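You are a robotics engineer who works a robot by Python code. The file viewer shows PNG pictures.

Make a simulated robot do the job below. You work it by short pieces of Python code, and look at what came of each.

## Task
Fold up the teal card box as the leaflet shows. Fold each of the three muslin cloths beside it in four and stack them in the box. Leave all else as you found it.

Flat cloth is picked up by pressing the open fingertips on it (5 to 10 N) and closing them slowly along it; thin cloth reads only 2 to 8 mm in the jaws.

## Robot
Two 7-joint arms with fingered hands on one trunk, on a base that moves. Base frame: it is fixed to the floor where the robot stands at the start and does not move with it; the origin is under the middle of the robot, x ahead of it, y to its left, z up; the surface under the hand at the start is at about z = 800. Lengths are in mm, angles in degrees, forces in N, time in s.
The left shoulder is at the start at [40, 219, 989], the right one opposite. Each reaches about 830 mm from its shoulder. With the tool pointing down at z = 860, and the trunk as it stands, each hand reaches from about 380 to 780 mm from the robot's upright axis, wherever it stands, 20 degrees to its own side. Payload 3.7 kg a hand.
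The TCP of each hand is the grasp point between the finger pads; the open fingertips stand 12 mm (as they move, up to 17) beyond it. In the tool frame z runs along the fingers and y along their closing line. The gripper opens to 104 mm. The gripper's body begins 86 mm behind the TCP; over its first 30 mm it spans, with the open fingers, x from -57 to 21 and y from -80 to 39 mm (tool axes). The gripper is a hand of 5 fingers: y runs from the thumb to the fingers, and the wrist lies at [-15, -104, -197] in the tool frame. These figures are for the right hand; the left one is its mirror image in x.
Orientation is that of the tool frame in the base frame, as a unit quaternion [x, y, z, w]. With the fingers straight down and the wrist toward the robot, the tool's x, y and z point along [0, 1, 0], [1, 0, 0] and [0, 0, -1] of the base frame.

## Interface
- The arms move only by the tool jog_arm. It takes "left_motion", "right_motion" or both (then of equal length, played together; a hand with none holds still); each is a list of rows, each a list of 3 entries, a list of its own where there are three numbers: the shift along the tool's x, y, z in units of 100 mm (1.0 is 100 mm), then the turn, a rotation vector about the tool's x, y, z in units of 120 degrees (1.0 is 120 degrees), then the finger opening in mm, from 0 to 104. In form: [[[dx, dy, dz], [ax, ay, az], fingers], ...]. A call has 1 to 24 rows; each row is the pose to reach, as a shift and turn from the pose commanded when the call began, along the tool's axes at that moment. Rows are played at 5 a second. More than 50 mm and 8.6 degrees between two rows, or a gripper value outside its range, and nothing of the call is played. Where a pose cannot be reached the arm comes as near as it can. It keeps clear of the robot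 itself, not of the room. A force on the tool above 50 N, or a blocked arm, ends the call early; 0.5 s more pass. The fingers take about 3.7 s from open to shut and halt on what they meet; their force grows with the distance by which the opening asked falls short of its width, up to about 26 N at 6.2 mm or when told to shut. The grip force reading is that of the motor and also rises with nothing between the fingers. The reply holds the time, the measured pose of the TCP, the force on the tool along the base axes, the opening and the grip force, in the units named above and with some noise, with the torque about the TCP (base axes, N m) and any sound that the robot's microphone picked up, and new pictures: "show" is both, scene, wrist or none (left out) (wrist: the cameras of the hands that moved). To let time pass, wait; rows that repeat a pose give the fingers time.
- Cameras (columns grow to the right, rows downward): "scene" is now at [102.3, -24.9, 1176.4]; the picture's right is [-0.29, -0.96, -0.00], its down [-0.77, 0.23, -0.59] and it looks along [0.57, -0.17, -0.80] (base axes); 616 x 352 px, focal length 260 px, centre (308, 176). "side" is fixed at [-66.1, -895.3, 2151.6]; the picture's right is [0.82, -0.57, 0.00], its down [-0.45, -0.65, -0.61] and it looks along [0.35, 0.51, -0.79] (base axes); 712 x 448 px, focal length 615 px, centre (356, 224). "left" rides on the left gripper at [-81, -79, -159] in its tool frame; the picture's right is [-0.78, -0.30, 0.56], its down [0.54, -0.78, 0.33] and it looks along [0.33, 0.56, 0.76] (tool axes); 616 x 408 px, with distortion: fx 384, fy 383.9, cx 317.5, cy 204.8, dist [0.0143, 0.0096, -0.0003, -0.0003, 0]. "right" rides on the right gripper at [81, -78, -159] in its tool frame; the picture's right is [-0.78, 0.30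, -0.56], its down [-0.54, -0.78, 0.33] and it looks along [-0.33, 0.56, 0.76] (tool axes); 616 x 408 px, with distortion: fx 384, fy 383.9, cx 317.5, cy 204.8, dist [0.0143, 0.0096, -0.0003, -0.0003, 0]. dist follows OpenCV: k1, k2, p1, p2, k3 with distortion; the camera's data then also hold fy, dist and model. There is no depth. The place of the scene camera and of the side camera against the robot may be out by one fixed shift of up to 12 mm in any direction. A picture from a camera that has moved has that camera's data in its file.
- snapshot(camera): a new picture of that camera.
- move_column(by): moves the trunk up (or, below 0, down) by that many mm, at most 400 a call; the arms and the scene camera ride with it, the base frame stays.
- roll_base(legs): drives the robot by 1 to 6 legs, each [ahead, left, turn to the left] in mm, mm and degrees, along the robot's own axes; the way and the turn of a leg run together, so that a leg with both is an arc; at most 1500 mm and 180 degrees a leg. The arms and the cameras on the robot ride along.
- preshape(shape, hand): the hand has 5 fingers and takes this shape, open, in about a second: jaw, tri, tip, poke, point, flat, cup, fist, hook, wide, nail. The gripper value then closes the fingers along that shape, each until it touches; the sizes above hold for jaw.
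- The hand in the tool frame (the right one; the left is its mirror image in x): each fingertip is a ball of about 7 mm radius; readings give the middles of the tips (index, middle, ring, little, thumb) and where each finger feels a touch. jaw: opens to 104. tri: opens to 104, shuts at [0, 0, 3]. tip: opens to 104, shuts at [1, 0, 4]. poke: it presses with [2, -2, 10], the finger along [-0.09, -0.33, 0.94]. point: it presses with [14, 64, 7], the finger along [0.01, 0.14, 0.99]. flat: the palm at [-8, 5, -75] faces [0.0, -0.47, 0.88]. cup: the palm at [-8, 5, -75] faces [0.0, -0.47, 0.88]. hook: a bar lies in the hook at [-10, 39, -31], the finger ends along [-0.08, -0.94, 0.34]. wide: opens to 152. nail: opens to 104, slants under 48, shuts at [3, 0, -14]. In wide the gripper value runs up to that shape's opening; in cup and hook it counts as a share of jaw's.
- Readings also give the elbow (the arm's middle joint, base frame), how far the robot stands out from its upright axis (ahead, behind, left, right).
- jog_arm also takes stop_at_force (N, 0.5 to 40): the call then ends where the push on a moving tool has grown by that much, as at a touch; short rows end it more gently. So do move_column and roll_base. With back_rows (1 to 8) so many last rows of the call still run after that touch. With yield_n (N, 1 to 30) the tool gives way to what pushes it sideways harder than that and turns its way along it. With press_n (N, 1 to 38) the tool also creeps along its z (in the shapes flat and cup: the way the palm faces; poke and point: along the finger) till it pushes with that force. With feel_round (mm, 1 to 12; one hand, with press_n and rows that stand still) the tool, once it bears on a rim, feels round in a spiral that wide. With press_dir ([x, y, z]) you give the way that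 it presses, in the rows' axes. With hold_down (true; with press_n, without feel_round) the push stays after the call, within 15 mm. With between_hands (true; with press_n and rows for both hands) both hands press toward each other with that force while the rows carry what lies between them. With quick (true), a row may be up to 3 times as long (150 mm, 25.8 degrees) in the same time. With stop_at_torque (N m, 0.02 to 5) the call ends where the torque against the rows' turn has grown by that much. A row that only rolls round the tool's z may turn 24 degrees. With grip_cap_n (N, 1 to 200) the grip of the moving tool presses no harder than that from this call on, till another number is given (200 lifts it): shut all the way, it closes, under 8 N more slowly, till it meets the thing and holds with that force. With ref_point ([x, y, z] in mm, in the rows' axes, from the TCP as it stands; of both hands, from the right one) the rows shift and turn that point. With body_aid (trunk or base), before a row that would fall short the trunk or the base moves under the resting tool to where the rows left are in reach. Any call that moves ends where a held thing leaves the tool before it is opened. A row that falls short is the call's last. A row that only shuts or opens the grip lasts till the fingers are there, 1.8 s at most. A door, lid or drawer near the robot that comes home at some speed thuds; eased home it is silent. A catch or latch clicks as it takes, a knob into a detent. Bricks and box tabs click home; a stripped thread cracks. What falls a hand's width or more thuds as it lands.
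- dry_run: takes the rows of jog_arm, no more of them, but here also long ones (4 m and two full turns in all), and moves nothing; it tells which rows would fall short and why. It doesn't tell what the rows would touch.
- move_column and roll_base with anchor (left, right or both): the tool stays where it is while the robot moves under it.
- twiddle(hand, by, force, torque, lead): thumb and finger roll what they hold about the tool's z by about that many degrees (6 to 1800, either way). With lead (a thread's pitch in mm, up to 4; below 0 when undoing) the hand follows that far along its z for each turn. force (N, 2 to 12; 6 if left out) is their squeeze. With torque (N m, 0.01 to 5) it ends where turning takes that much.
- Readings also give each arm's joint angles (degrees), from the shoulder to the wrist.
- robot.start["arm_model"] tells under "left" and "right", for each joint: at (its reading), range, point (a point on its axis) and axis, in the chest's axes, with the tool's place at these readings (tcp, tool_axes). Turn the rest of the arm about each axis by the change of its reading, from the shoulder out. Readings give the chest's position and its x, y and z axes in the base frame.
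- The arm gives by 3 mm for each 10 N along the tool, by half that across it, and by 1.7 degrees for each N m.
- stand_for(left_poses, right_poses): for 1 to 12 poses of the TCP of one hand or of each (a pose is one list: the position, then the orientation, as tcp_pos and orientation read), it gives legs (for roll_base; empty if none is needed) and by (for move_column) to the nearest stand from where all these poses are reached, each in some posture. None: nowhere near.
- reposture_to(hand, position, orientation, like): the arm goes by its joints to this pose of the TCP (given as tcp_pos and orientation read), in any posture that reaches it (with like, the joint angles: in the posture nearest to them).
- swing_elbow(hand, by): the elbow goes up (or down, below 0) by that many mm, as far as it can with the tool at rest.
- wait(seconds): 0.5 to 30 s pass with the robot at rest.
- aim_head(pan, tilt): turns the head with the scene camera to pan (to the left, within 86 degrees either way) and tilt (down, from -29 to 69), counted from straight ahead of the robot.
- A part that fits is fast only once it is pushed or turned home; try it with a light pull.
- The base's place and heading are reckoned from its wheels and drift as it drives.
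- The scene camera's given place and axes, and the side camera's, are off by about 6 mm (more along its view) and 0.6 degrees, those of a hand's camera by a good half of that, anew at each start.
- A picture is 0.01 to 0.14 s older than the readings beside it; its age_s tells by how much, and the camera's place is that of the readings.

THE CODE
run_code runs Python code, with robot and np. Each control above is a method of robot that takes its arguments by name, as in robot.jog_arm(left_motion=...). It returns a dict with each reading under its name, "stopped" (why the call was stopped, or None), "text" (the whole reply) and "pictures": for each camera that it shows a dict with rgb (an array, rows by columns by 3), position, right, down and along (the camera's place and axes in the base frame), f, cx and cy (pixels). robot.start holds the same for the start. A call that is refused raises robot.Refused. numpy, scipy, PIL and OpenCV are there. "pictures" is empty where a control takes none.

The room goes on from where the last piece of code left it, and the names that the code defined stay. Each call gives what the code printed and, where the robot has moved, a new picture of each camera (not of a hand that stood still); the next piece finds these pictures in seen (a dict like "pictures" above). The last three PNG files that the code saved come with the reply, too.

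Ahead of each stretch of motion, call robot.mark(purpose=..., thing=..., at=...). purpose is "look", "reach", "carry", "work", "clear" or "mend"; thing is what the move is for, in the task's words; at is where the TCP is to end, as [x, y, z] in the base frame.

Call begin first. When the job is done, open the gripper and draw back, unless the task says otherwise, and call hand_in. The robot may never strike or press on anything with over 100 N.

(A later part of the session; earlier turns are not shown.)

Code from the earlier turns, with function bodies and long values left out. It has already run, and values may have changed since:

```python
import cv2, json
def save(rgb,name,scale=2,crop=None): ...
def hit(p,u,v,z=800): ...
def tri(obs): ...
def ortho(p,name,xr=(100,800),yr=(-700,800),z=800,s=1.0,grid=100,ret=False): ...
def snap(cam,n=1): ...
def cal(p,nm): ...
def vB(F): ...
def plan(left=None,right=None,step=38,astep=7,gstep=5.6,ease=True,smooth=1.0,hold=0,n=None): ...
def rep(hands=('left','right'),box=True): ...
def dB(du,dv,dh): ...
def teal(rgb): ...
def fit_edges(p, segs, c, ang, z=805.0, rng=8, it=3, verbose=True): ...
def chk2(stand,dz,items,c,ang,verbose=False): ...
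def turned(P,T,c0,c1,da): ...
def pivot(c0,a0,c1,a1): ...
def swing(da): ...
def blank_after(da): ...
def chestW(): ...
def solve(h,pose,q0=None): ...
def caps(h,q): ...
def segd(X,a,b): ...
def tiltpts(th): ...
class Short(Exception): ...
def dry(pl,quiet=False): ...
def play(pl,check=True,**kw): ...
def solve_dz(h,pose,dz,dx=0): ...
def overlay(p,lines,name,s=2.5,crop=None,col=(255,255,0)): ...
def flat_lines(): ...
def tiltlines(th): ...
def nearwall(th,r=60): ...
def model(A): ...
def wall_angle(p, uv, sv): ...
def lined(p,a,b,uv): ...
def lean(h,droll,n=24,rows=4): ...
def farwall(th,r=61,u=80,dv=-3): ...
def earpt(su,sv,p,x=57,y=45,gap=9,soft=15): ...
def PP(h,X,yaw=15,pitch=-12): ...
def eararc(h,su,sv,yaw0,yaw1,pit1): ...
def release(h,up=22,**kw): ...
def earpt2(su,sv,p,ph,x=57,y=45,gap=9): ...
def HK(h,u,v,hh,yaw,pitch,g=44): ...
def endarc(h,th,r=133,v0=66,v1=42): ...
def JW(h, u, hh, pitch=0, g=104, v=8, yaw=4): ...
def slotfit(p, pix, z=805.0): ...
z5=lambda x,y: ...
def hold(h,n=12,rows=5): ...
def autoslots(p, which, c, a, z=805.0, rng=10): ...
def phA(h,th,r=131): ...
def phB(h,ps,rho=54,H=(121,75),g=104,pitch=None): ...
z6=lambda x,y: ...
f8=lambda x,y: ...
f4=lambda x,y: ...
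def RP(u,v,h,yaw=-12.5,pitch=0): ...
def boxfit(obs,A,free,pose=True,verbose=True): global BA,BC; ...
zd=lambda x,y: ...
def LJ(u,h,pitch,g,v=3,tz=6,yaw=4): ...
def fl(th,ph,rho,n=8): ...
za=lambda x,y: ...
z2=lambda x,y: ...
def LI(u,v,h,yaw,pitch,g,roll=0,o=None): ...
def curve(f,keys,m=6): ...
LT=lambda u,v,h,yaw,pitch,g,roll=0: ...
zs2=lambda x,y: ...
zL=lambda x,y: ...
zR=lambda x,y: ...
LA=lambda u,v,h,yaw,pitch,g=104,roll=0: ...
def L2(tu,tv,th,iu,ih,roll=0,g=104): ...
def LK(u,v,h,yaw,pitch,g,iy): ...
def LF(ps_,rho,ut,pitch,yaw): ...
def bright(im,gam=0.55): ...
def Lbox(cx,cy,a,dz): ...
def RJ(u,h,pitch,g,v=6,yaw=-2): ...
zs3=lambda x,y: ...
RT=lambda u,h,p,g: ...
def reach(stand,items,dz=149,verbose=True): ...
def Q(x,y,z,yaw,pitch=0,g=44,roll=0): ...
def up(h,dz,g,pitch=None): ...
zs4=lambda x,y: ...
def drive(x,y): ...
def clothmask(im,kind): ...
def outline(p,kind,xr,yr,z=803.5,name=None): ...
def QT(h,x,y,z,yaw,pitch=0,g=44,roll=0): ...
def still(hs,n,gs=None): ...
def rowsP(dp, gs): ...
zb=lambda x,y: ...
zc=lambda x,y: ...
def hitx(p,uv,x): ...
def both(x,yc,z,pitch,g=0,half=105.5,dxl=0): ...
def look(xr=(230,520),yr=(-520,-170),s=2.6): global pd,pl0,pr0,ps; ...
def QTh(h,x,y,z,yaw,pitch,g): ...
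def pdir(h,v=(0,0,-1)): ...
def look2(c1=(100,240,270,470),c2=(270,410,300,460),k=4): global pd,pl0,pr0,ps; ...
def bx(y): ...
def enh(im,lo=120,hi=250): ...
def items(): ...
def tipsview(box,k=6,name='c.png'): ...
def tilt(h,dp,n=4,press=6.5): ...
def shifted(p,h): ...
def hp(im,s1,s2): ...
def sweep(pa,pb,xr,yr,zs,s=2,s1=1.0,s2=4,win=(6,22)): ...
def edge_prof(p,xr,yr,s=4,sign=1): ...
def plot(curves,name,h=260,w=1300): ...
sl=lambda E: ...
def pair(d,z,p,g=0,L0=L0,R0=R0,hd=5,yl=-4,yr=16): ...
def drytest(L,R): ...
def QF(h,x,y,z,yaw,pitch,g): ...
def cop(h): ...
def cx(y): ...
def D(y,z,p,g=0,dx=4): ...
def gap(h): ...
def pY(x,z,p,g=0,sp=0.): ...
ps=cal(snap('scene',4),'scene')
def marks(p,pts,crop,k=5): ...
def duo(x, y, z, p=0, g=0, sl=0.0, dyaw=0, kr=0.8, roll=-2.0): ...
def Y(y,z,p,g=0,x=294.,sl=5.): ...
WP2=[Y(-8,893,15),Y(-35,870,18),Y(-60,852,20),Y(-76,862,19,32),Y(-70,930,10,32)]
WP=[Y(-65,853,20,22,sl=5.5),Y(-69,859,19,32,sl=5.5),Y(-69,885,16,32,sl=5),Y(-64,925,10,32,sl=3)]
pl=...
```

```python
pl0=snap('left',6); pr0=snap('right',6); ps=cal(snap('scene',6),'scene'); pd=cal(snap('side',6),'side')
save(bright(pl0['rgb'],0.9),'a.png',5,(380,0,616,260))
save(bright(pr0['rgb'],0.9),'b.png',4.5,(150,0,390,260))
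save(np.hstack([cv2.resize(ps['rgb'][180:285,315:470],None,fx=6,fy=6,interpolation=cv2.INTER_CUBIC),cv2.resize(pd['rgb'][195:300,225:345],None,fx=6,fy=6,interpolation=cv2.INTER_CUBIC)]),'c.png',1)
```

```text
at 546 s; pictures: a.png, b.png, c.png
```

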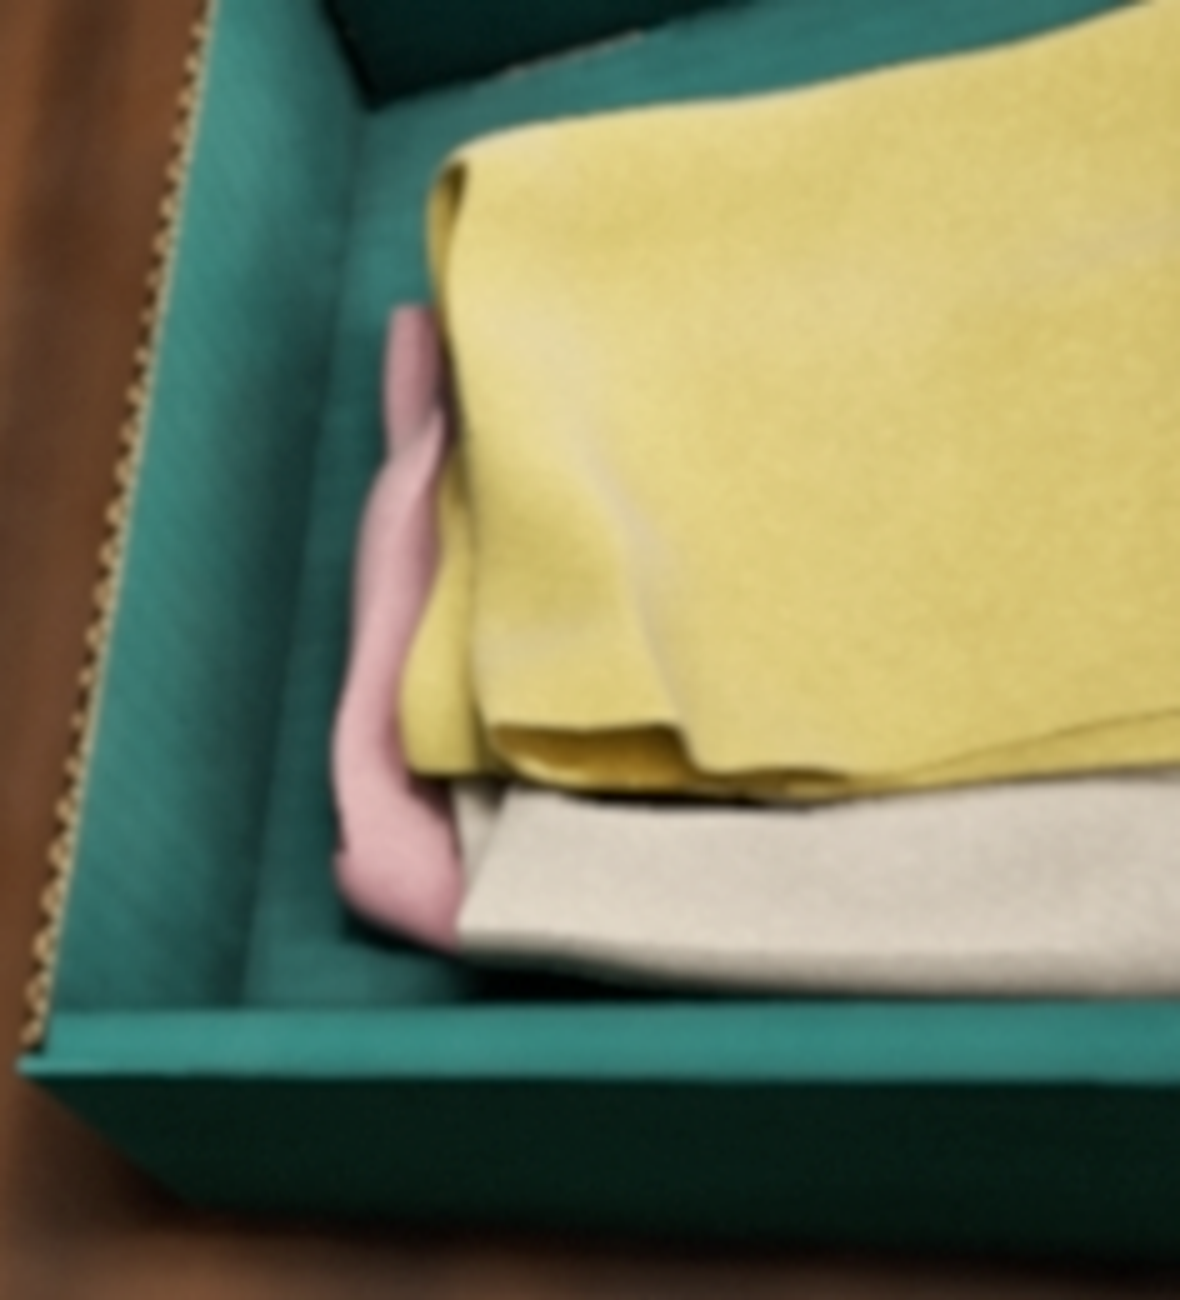

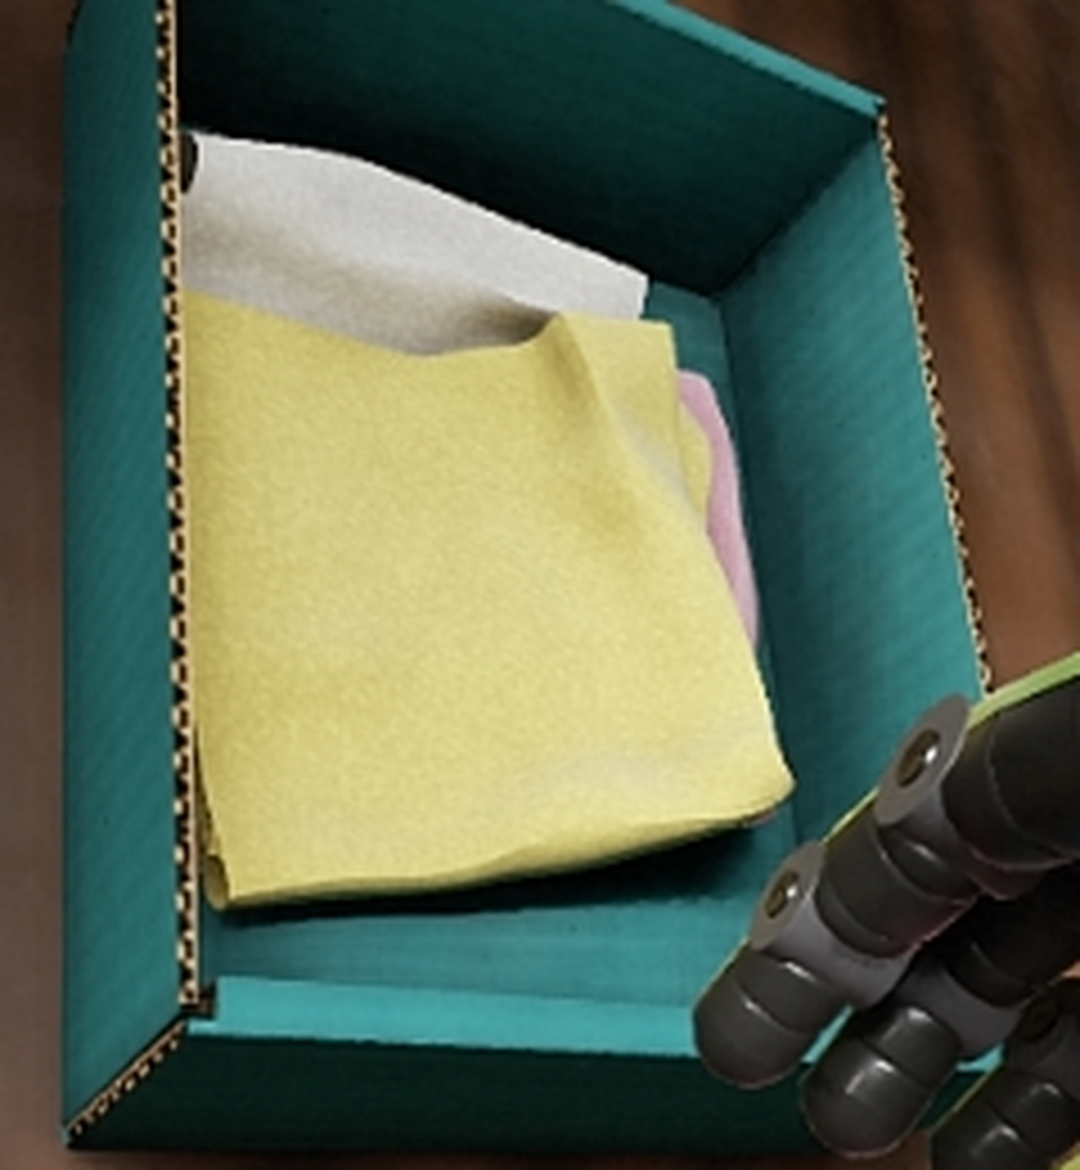

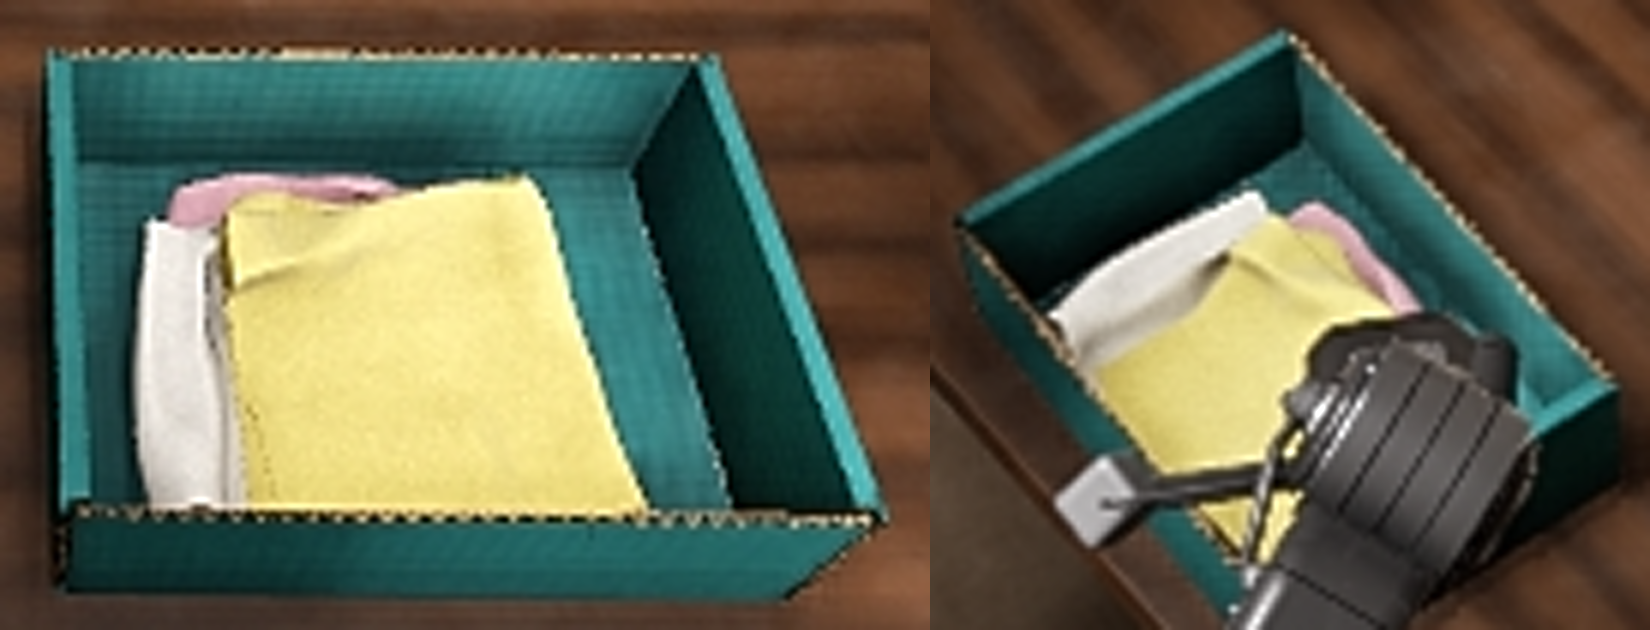

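```python
L=shifted(pl0,'left'); R=shifted(cal(pr0,'right'),'right')
print('Y far +y',tri([(R,298.4,72),(L,479.4,145.6),(ps,353.3,215.5)]))
print('Y ridge',tri([(R,274.4,69.6),(L,516,144.8)]))
print('Y far -y',tri([(R,326.2,174.4),(L,472,31.6),(ps,403,210.5)]))
print('W far +y',tri([(R,294,61),(L,472,187),(ps,339.5,217)]))
print('Y near -y',[hit(R,201,199,z).round(0) for z in (825,835,845)])
print('Y near +y',[hit(R,191,65,z).round(0) for z in (820,830,840)],[hit(ps,356,265,z).round(0) for z in (820,830,840)])
s0=robot.start['pictures']['side']['rgb']
save(np.hstack([s0,pd['rgb']]),'a.png',1.1)
d=np.abs(cv2.GaussianBlur(s0.astype(np.float32),(0,0),1)-cv2.GaussianBlur(pd['rgb'].astype(np.float32),(0,0),1)).max(2)
save(np.dstack([np.clip(d*4,0,255)]*3),'b.png',1.6)
save(ps['rgb'],'c.png',7,(315,12,485,135))
```

```text
Y far +y (array([335.9,  34.9, 852.4]), [np.float64(4.3), np.float64(2.1), np.float64(2.6)])
Y ridge (array([312.6,  31.9, 847.4]), [np.float64(2.5), np.float64(2.5)])
Y far -y (array([358.8, -77.1, 851.5]), [np.float64(5.4), np.float64(1.8), np.float64(4.0)])
W far +y (array([340.7,  63. , 837.1]), [np.float64(5.0), np.float64(1.9), np.float64(3.9)])
Y near -y [array([ 252., -111.,  825.]), array([ 249., -115.,  835.]), array([ 246., -119.,  845.])]
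Y near +y [array([240.,  27., 820.]), array([238.,  18., 830.]), array([235.,  10., 840.])] [array([236.,  31., 820.]), array([232.,  32., 830.]), array([228.,  34., 840.])]
at 546 s; pictures: a.png, b.png, c.png
```

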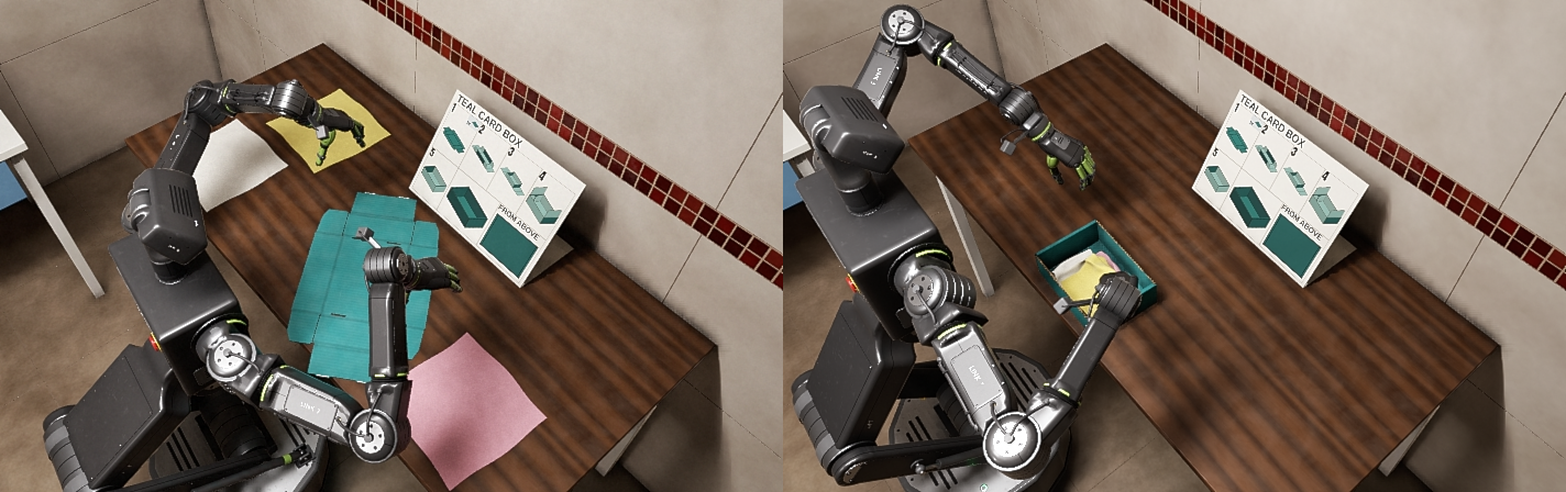

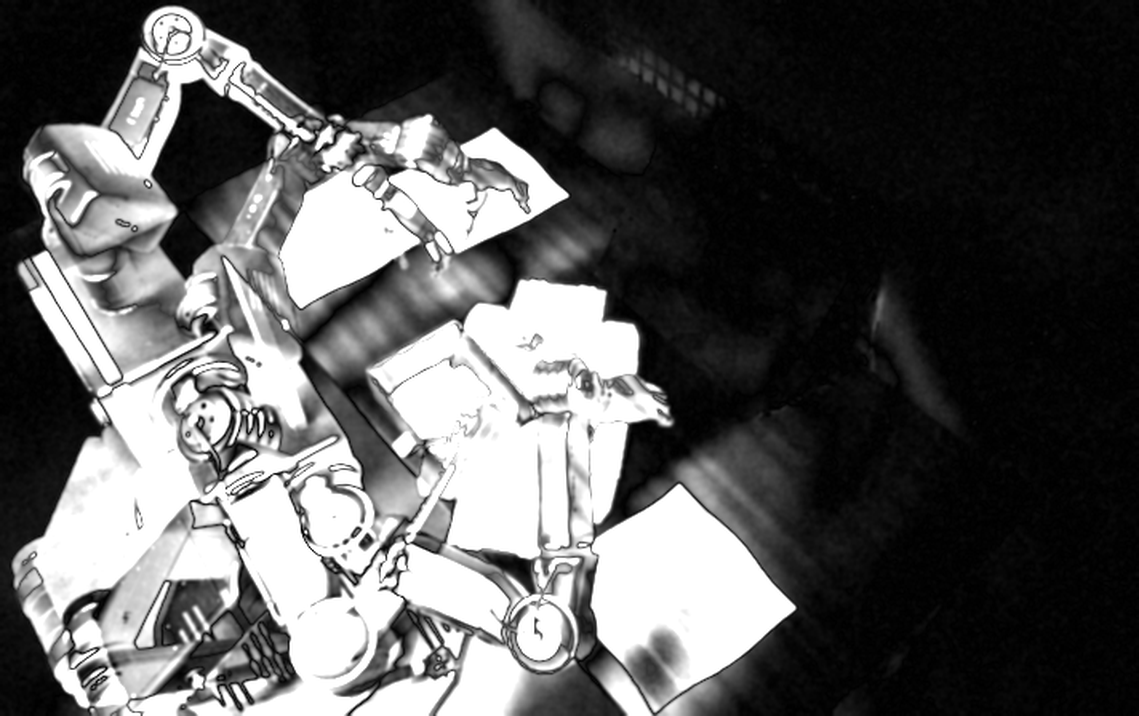

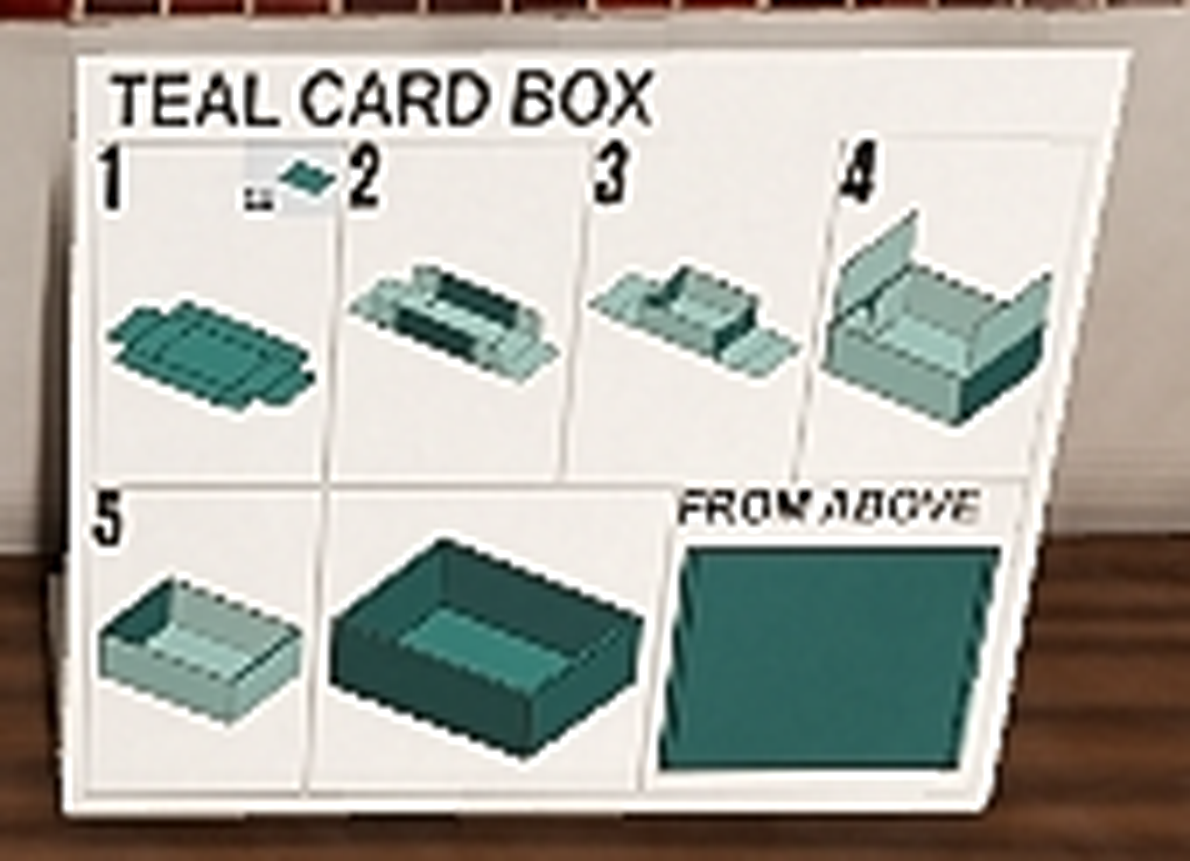

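```python
robot.mark(purpose='clear',thing='teal card box with the stacked cloths',at=[300,-290,1000])
pl=plan(left=[QT('left',340,290,1000,-25,0,76)],right=[QT('right',285,-290,1000,35,0,76)],step=30); print(len(pl['left']))
play(pl); rep(box=False)
ps=cal(snap('scene',6),'scene'); pd=cal(snap('side',6),'side')
save(np.hstack([cv2.resize(ps['rgb'][180:285,315:470],None,fx=6,fy=6,interpolation=cv2.INTER_CUBIC),cv2.resize(pd['rgb'][198:312,225:355],None,fx=630/114,fy=630/114,interpolation=cv2.INTER_CUBIC)]),'c.png',1)
p0=cal(robot.start['pictures']['side'],'side'); print('blank centre at start',hit(p0,328.6,246.8,804))
```

```text
7
t 548.3 | stopped:  | 
 L P[ 346.9  288.3 1000.1] ypr[-24.9  -0.    0. ] g76.7 gf0.1 F[ 0.3  0.  -0.1]
 R P[ 279.6 -287.2  999.9] ypr[35.1  0.   0.4] g74.5 gf0.1 F[ 0.6 -0.2 -0.1]
blank centre at start [422.5 -47.3 804. ]
at 548 s; pictures: scene, right, left, side, c.png
```

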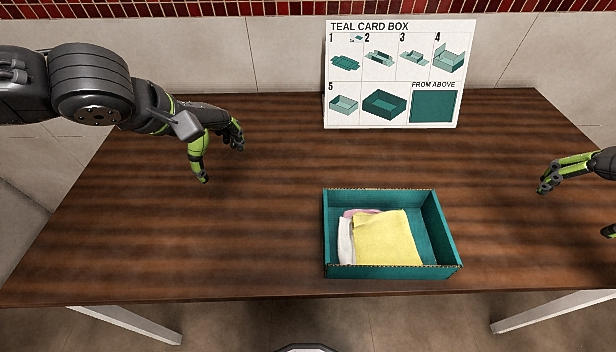

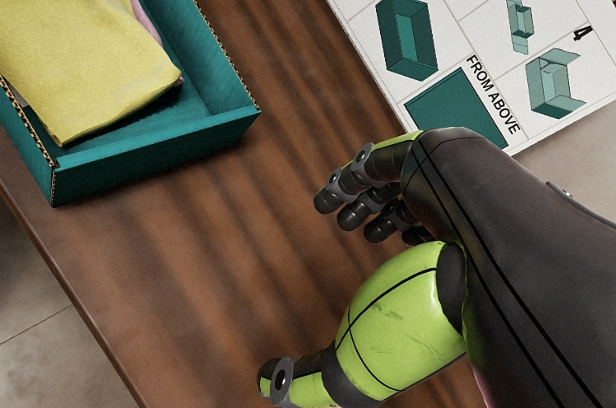

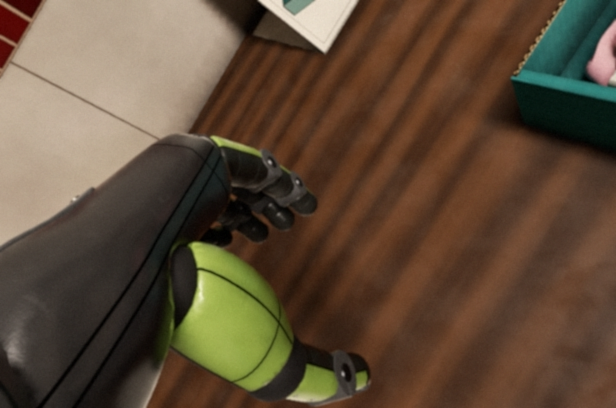

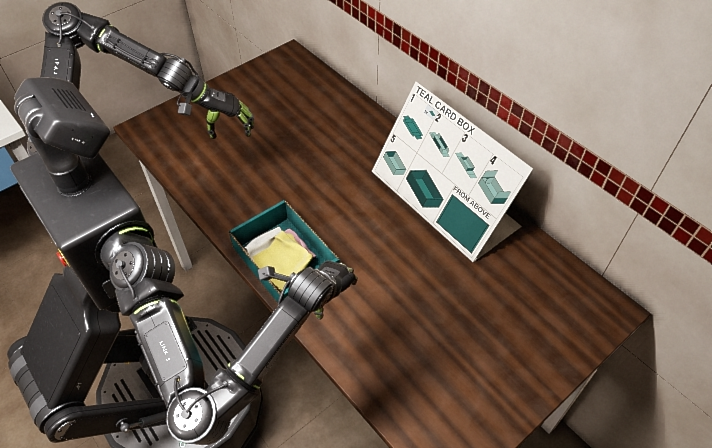

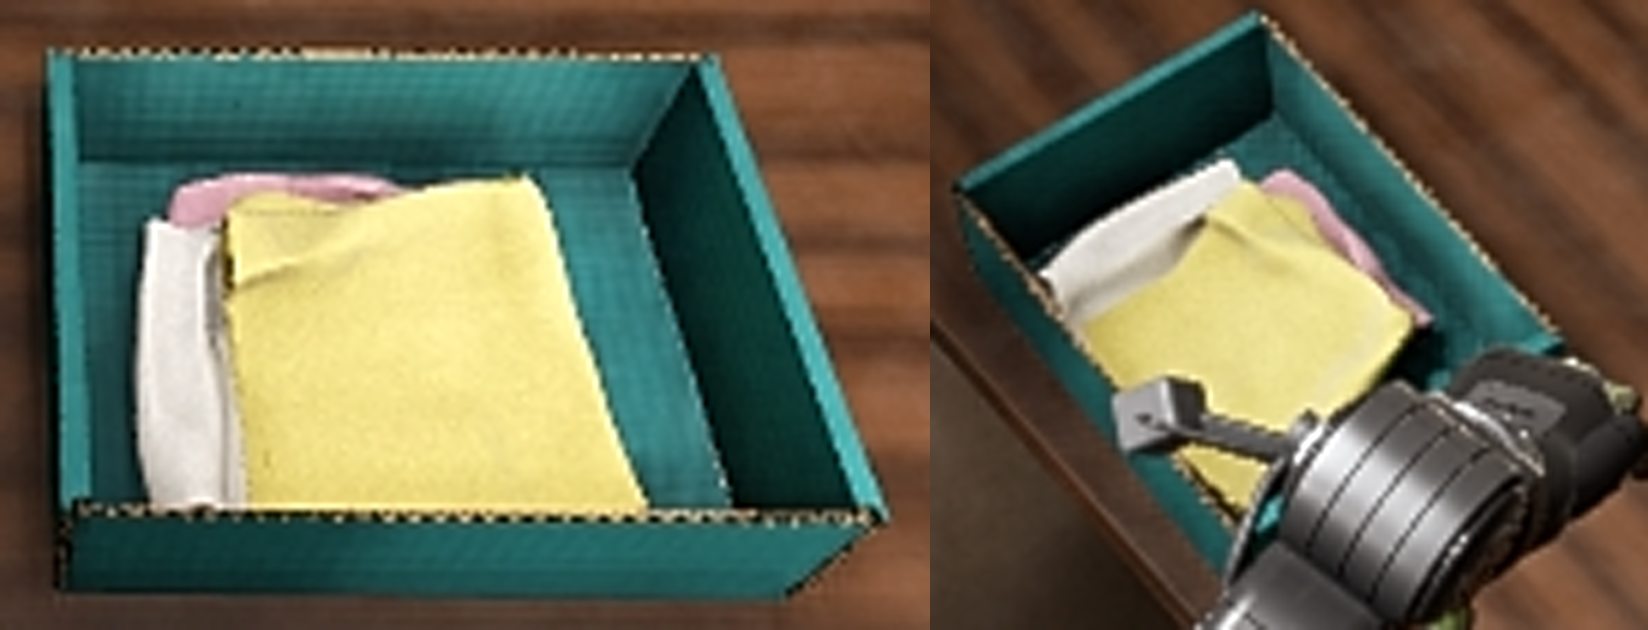

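Request:
hand_in()

```text
Handed in.
```

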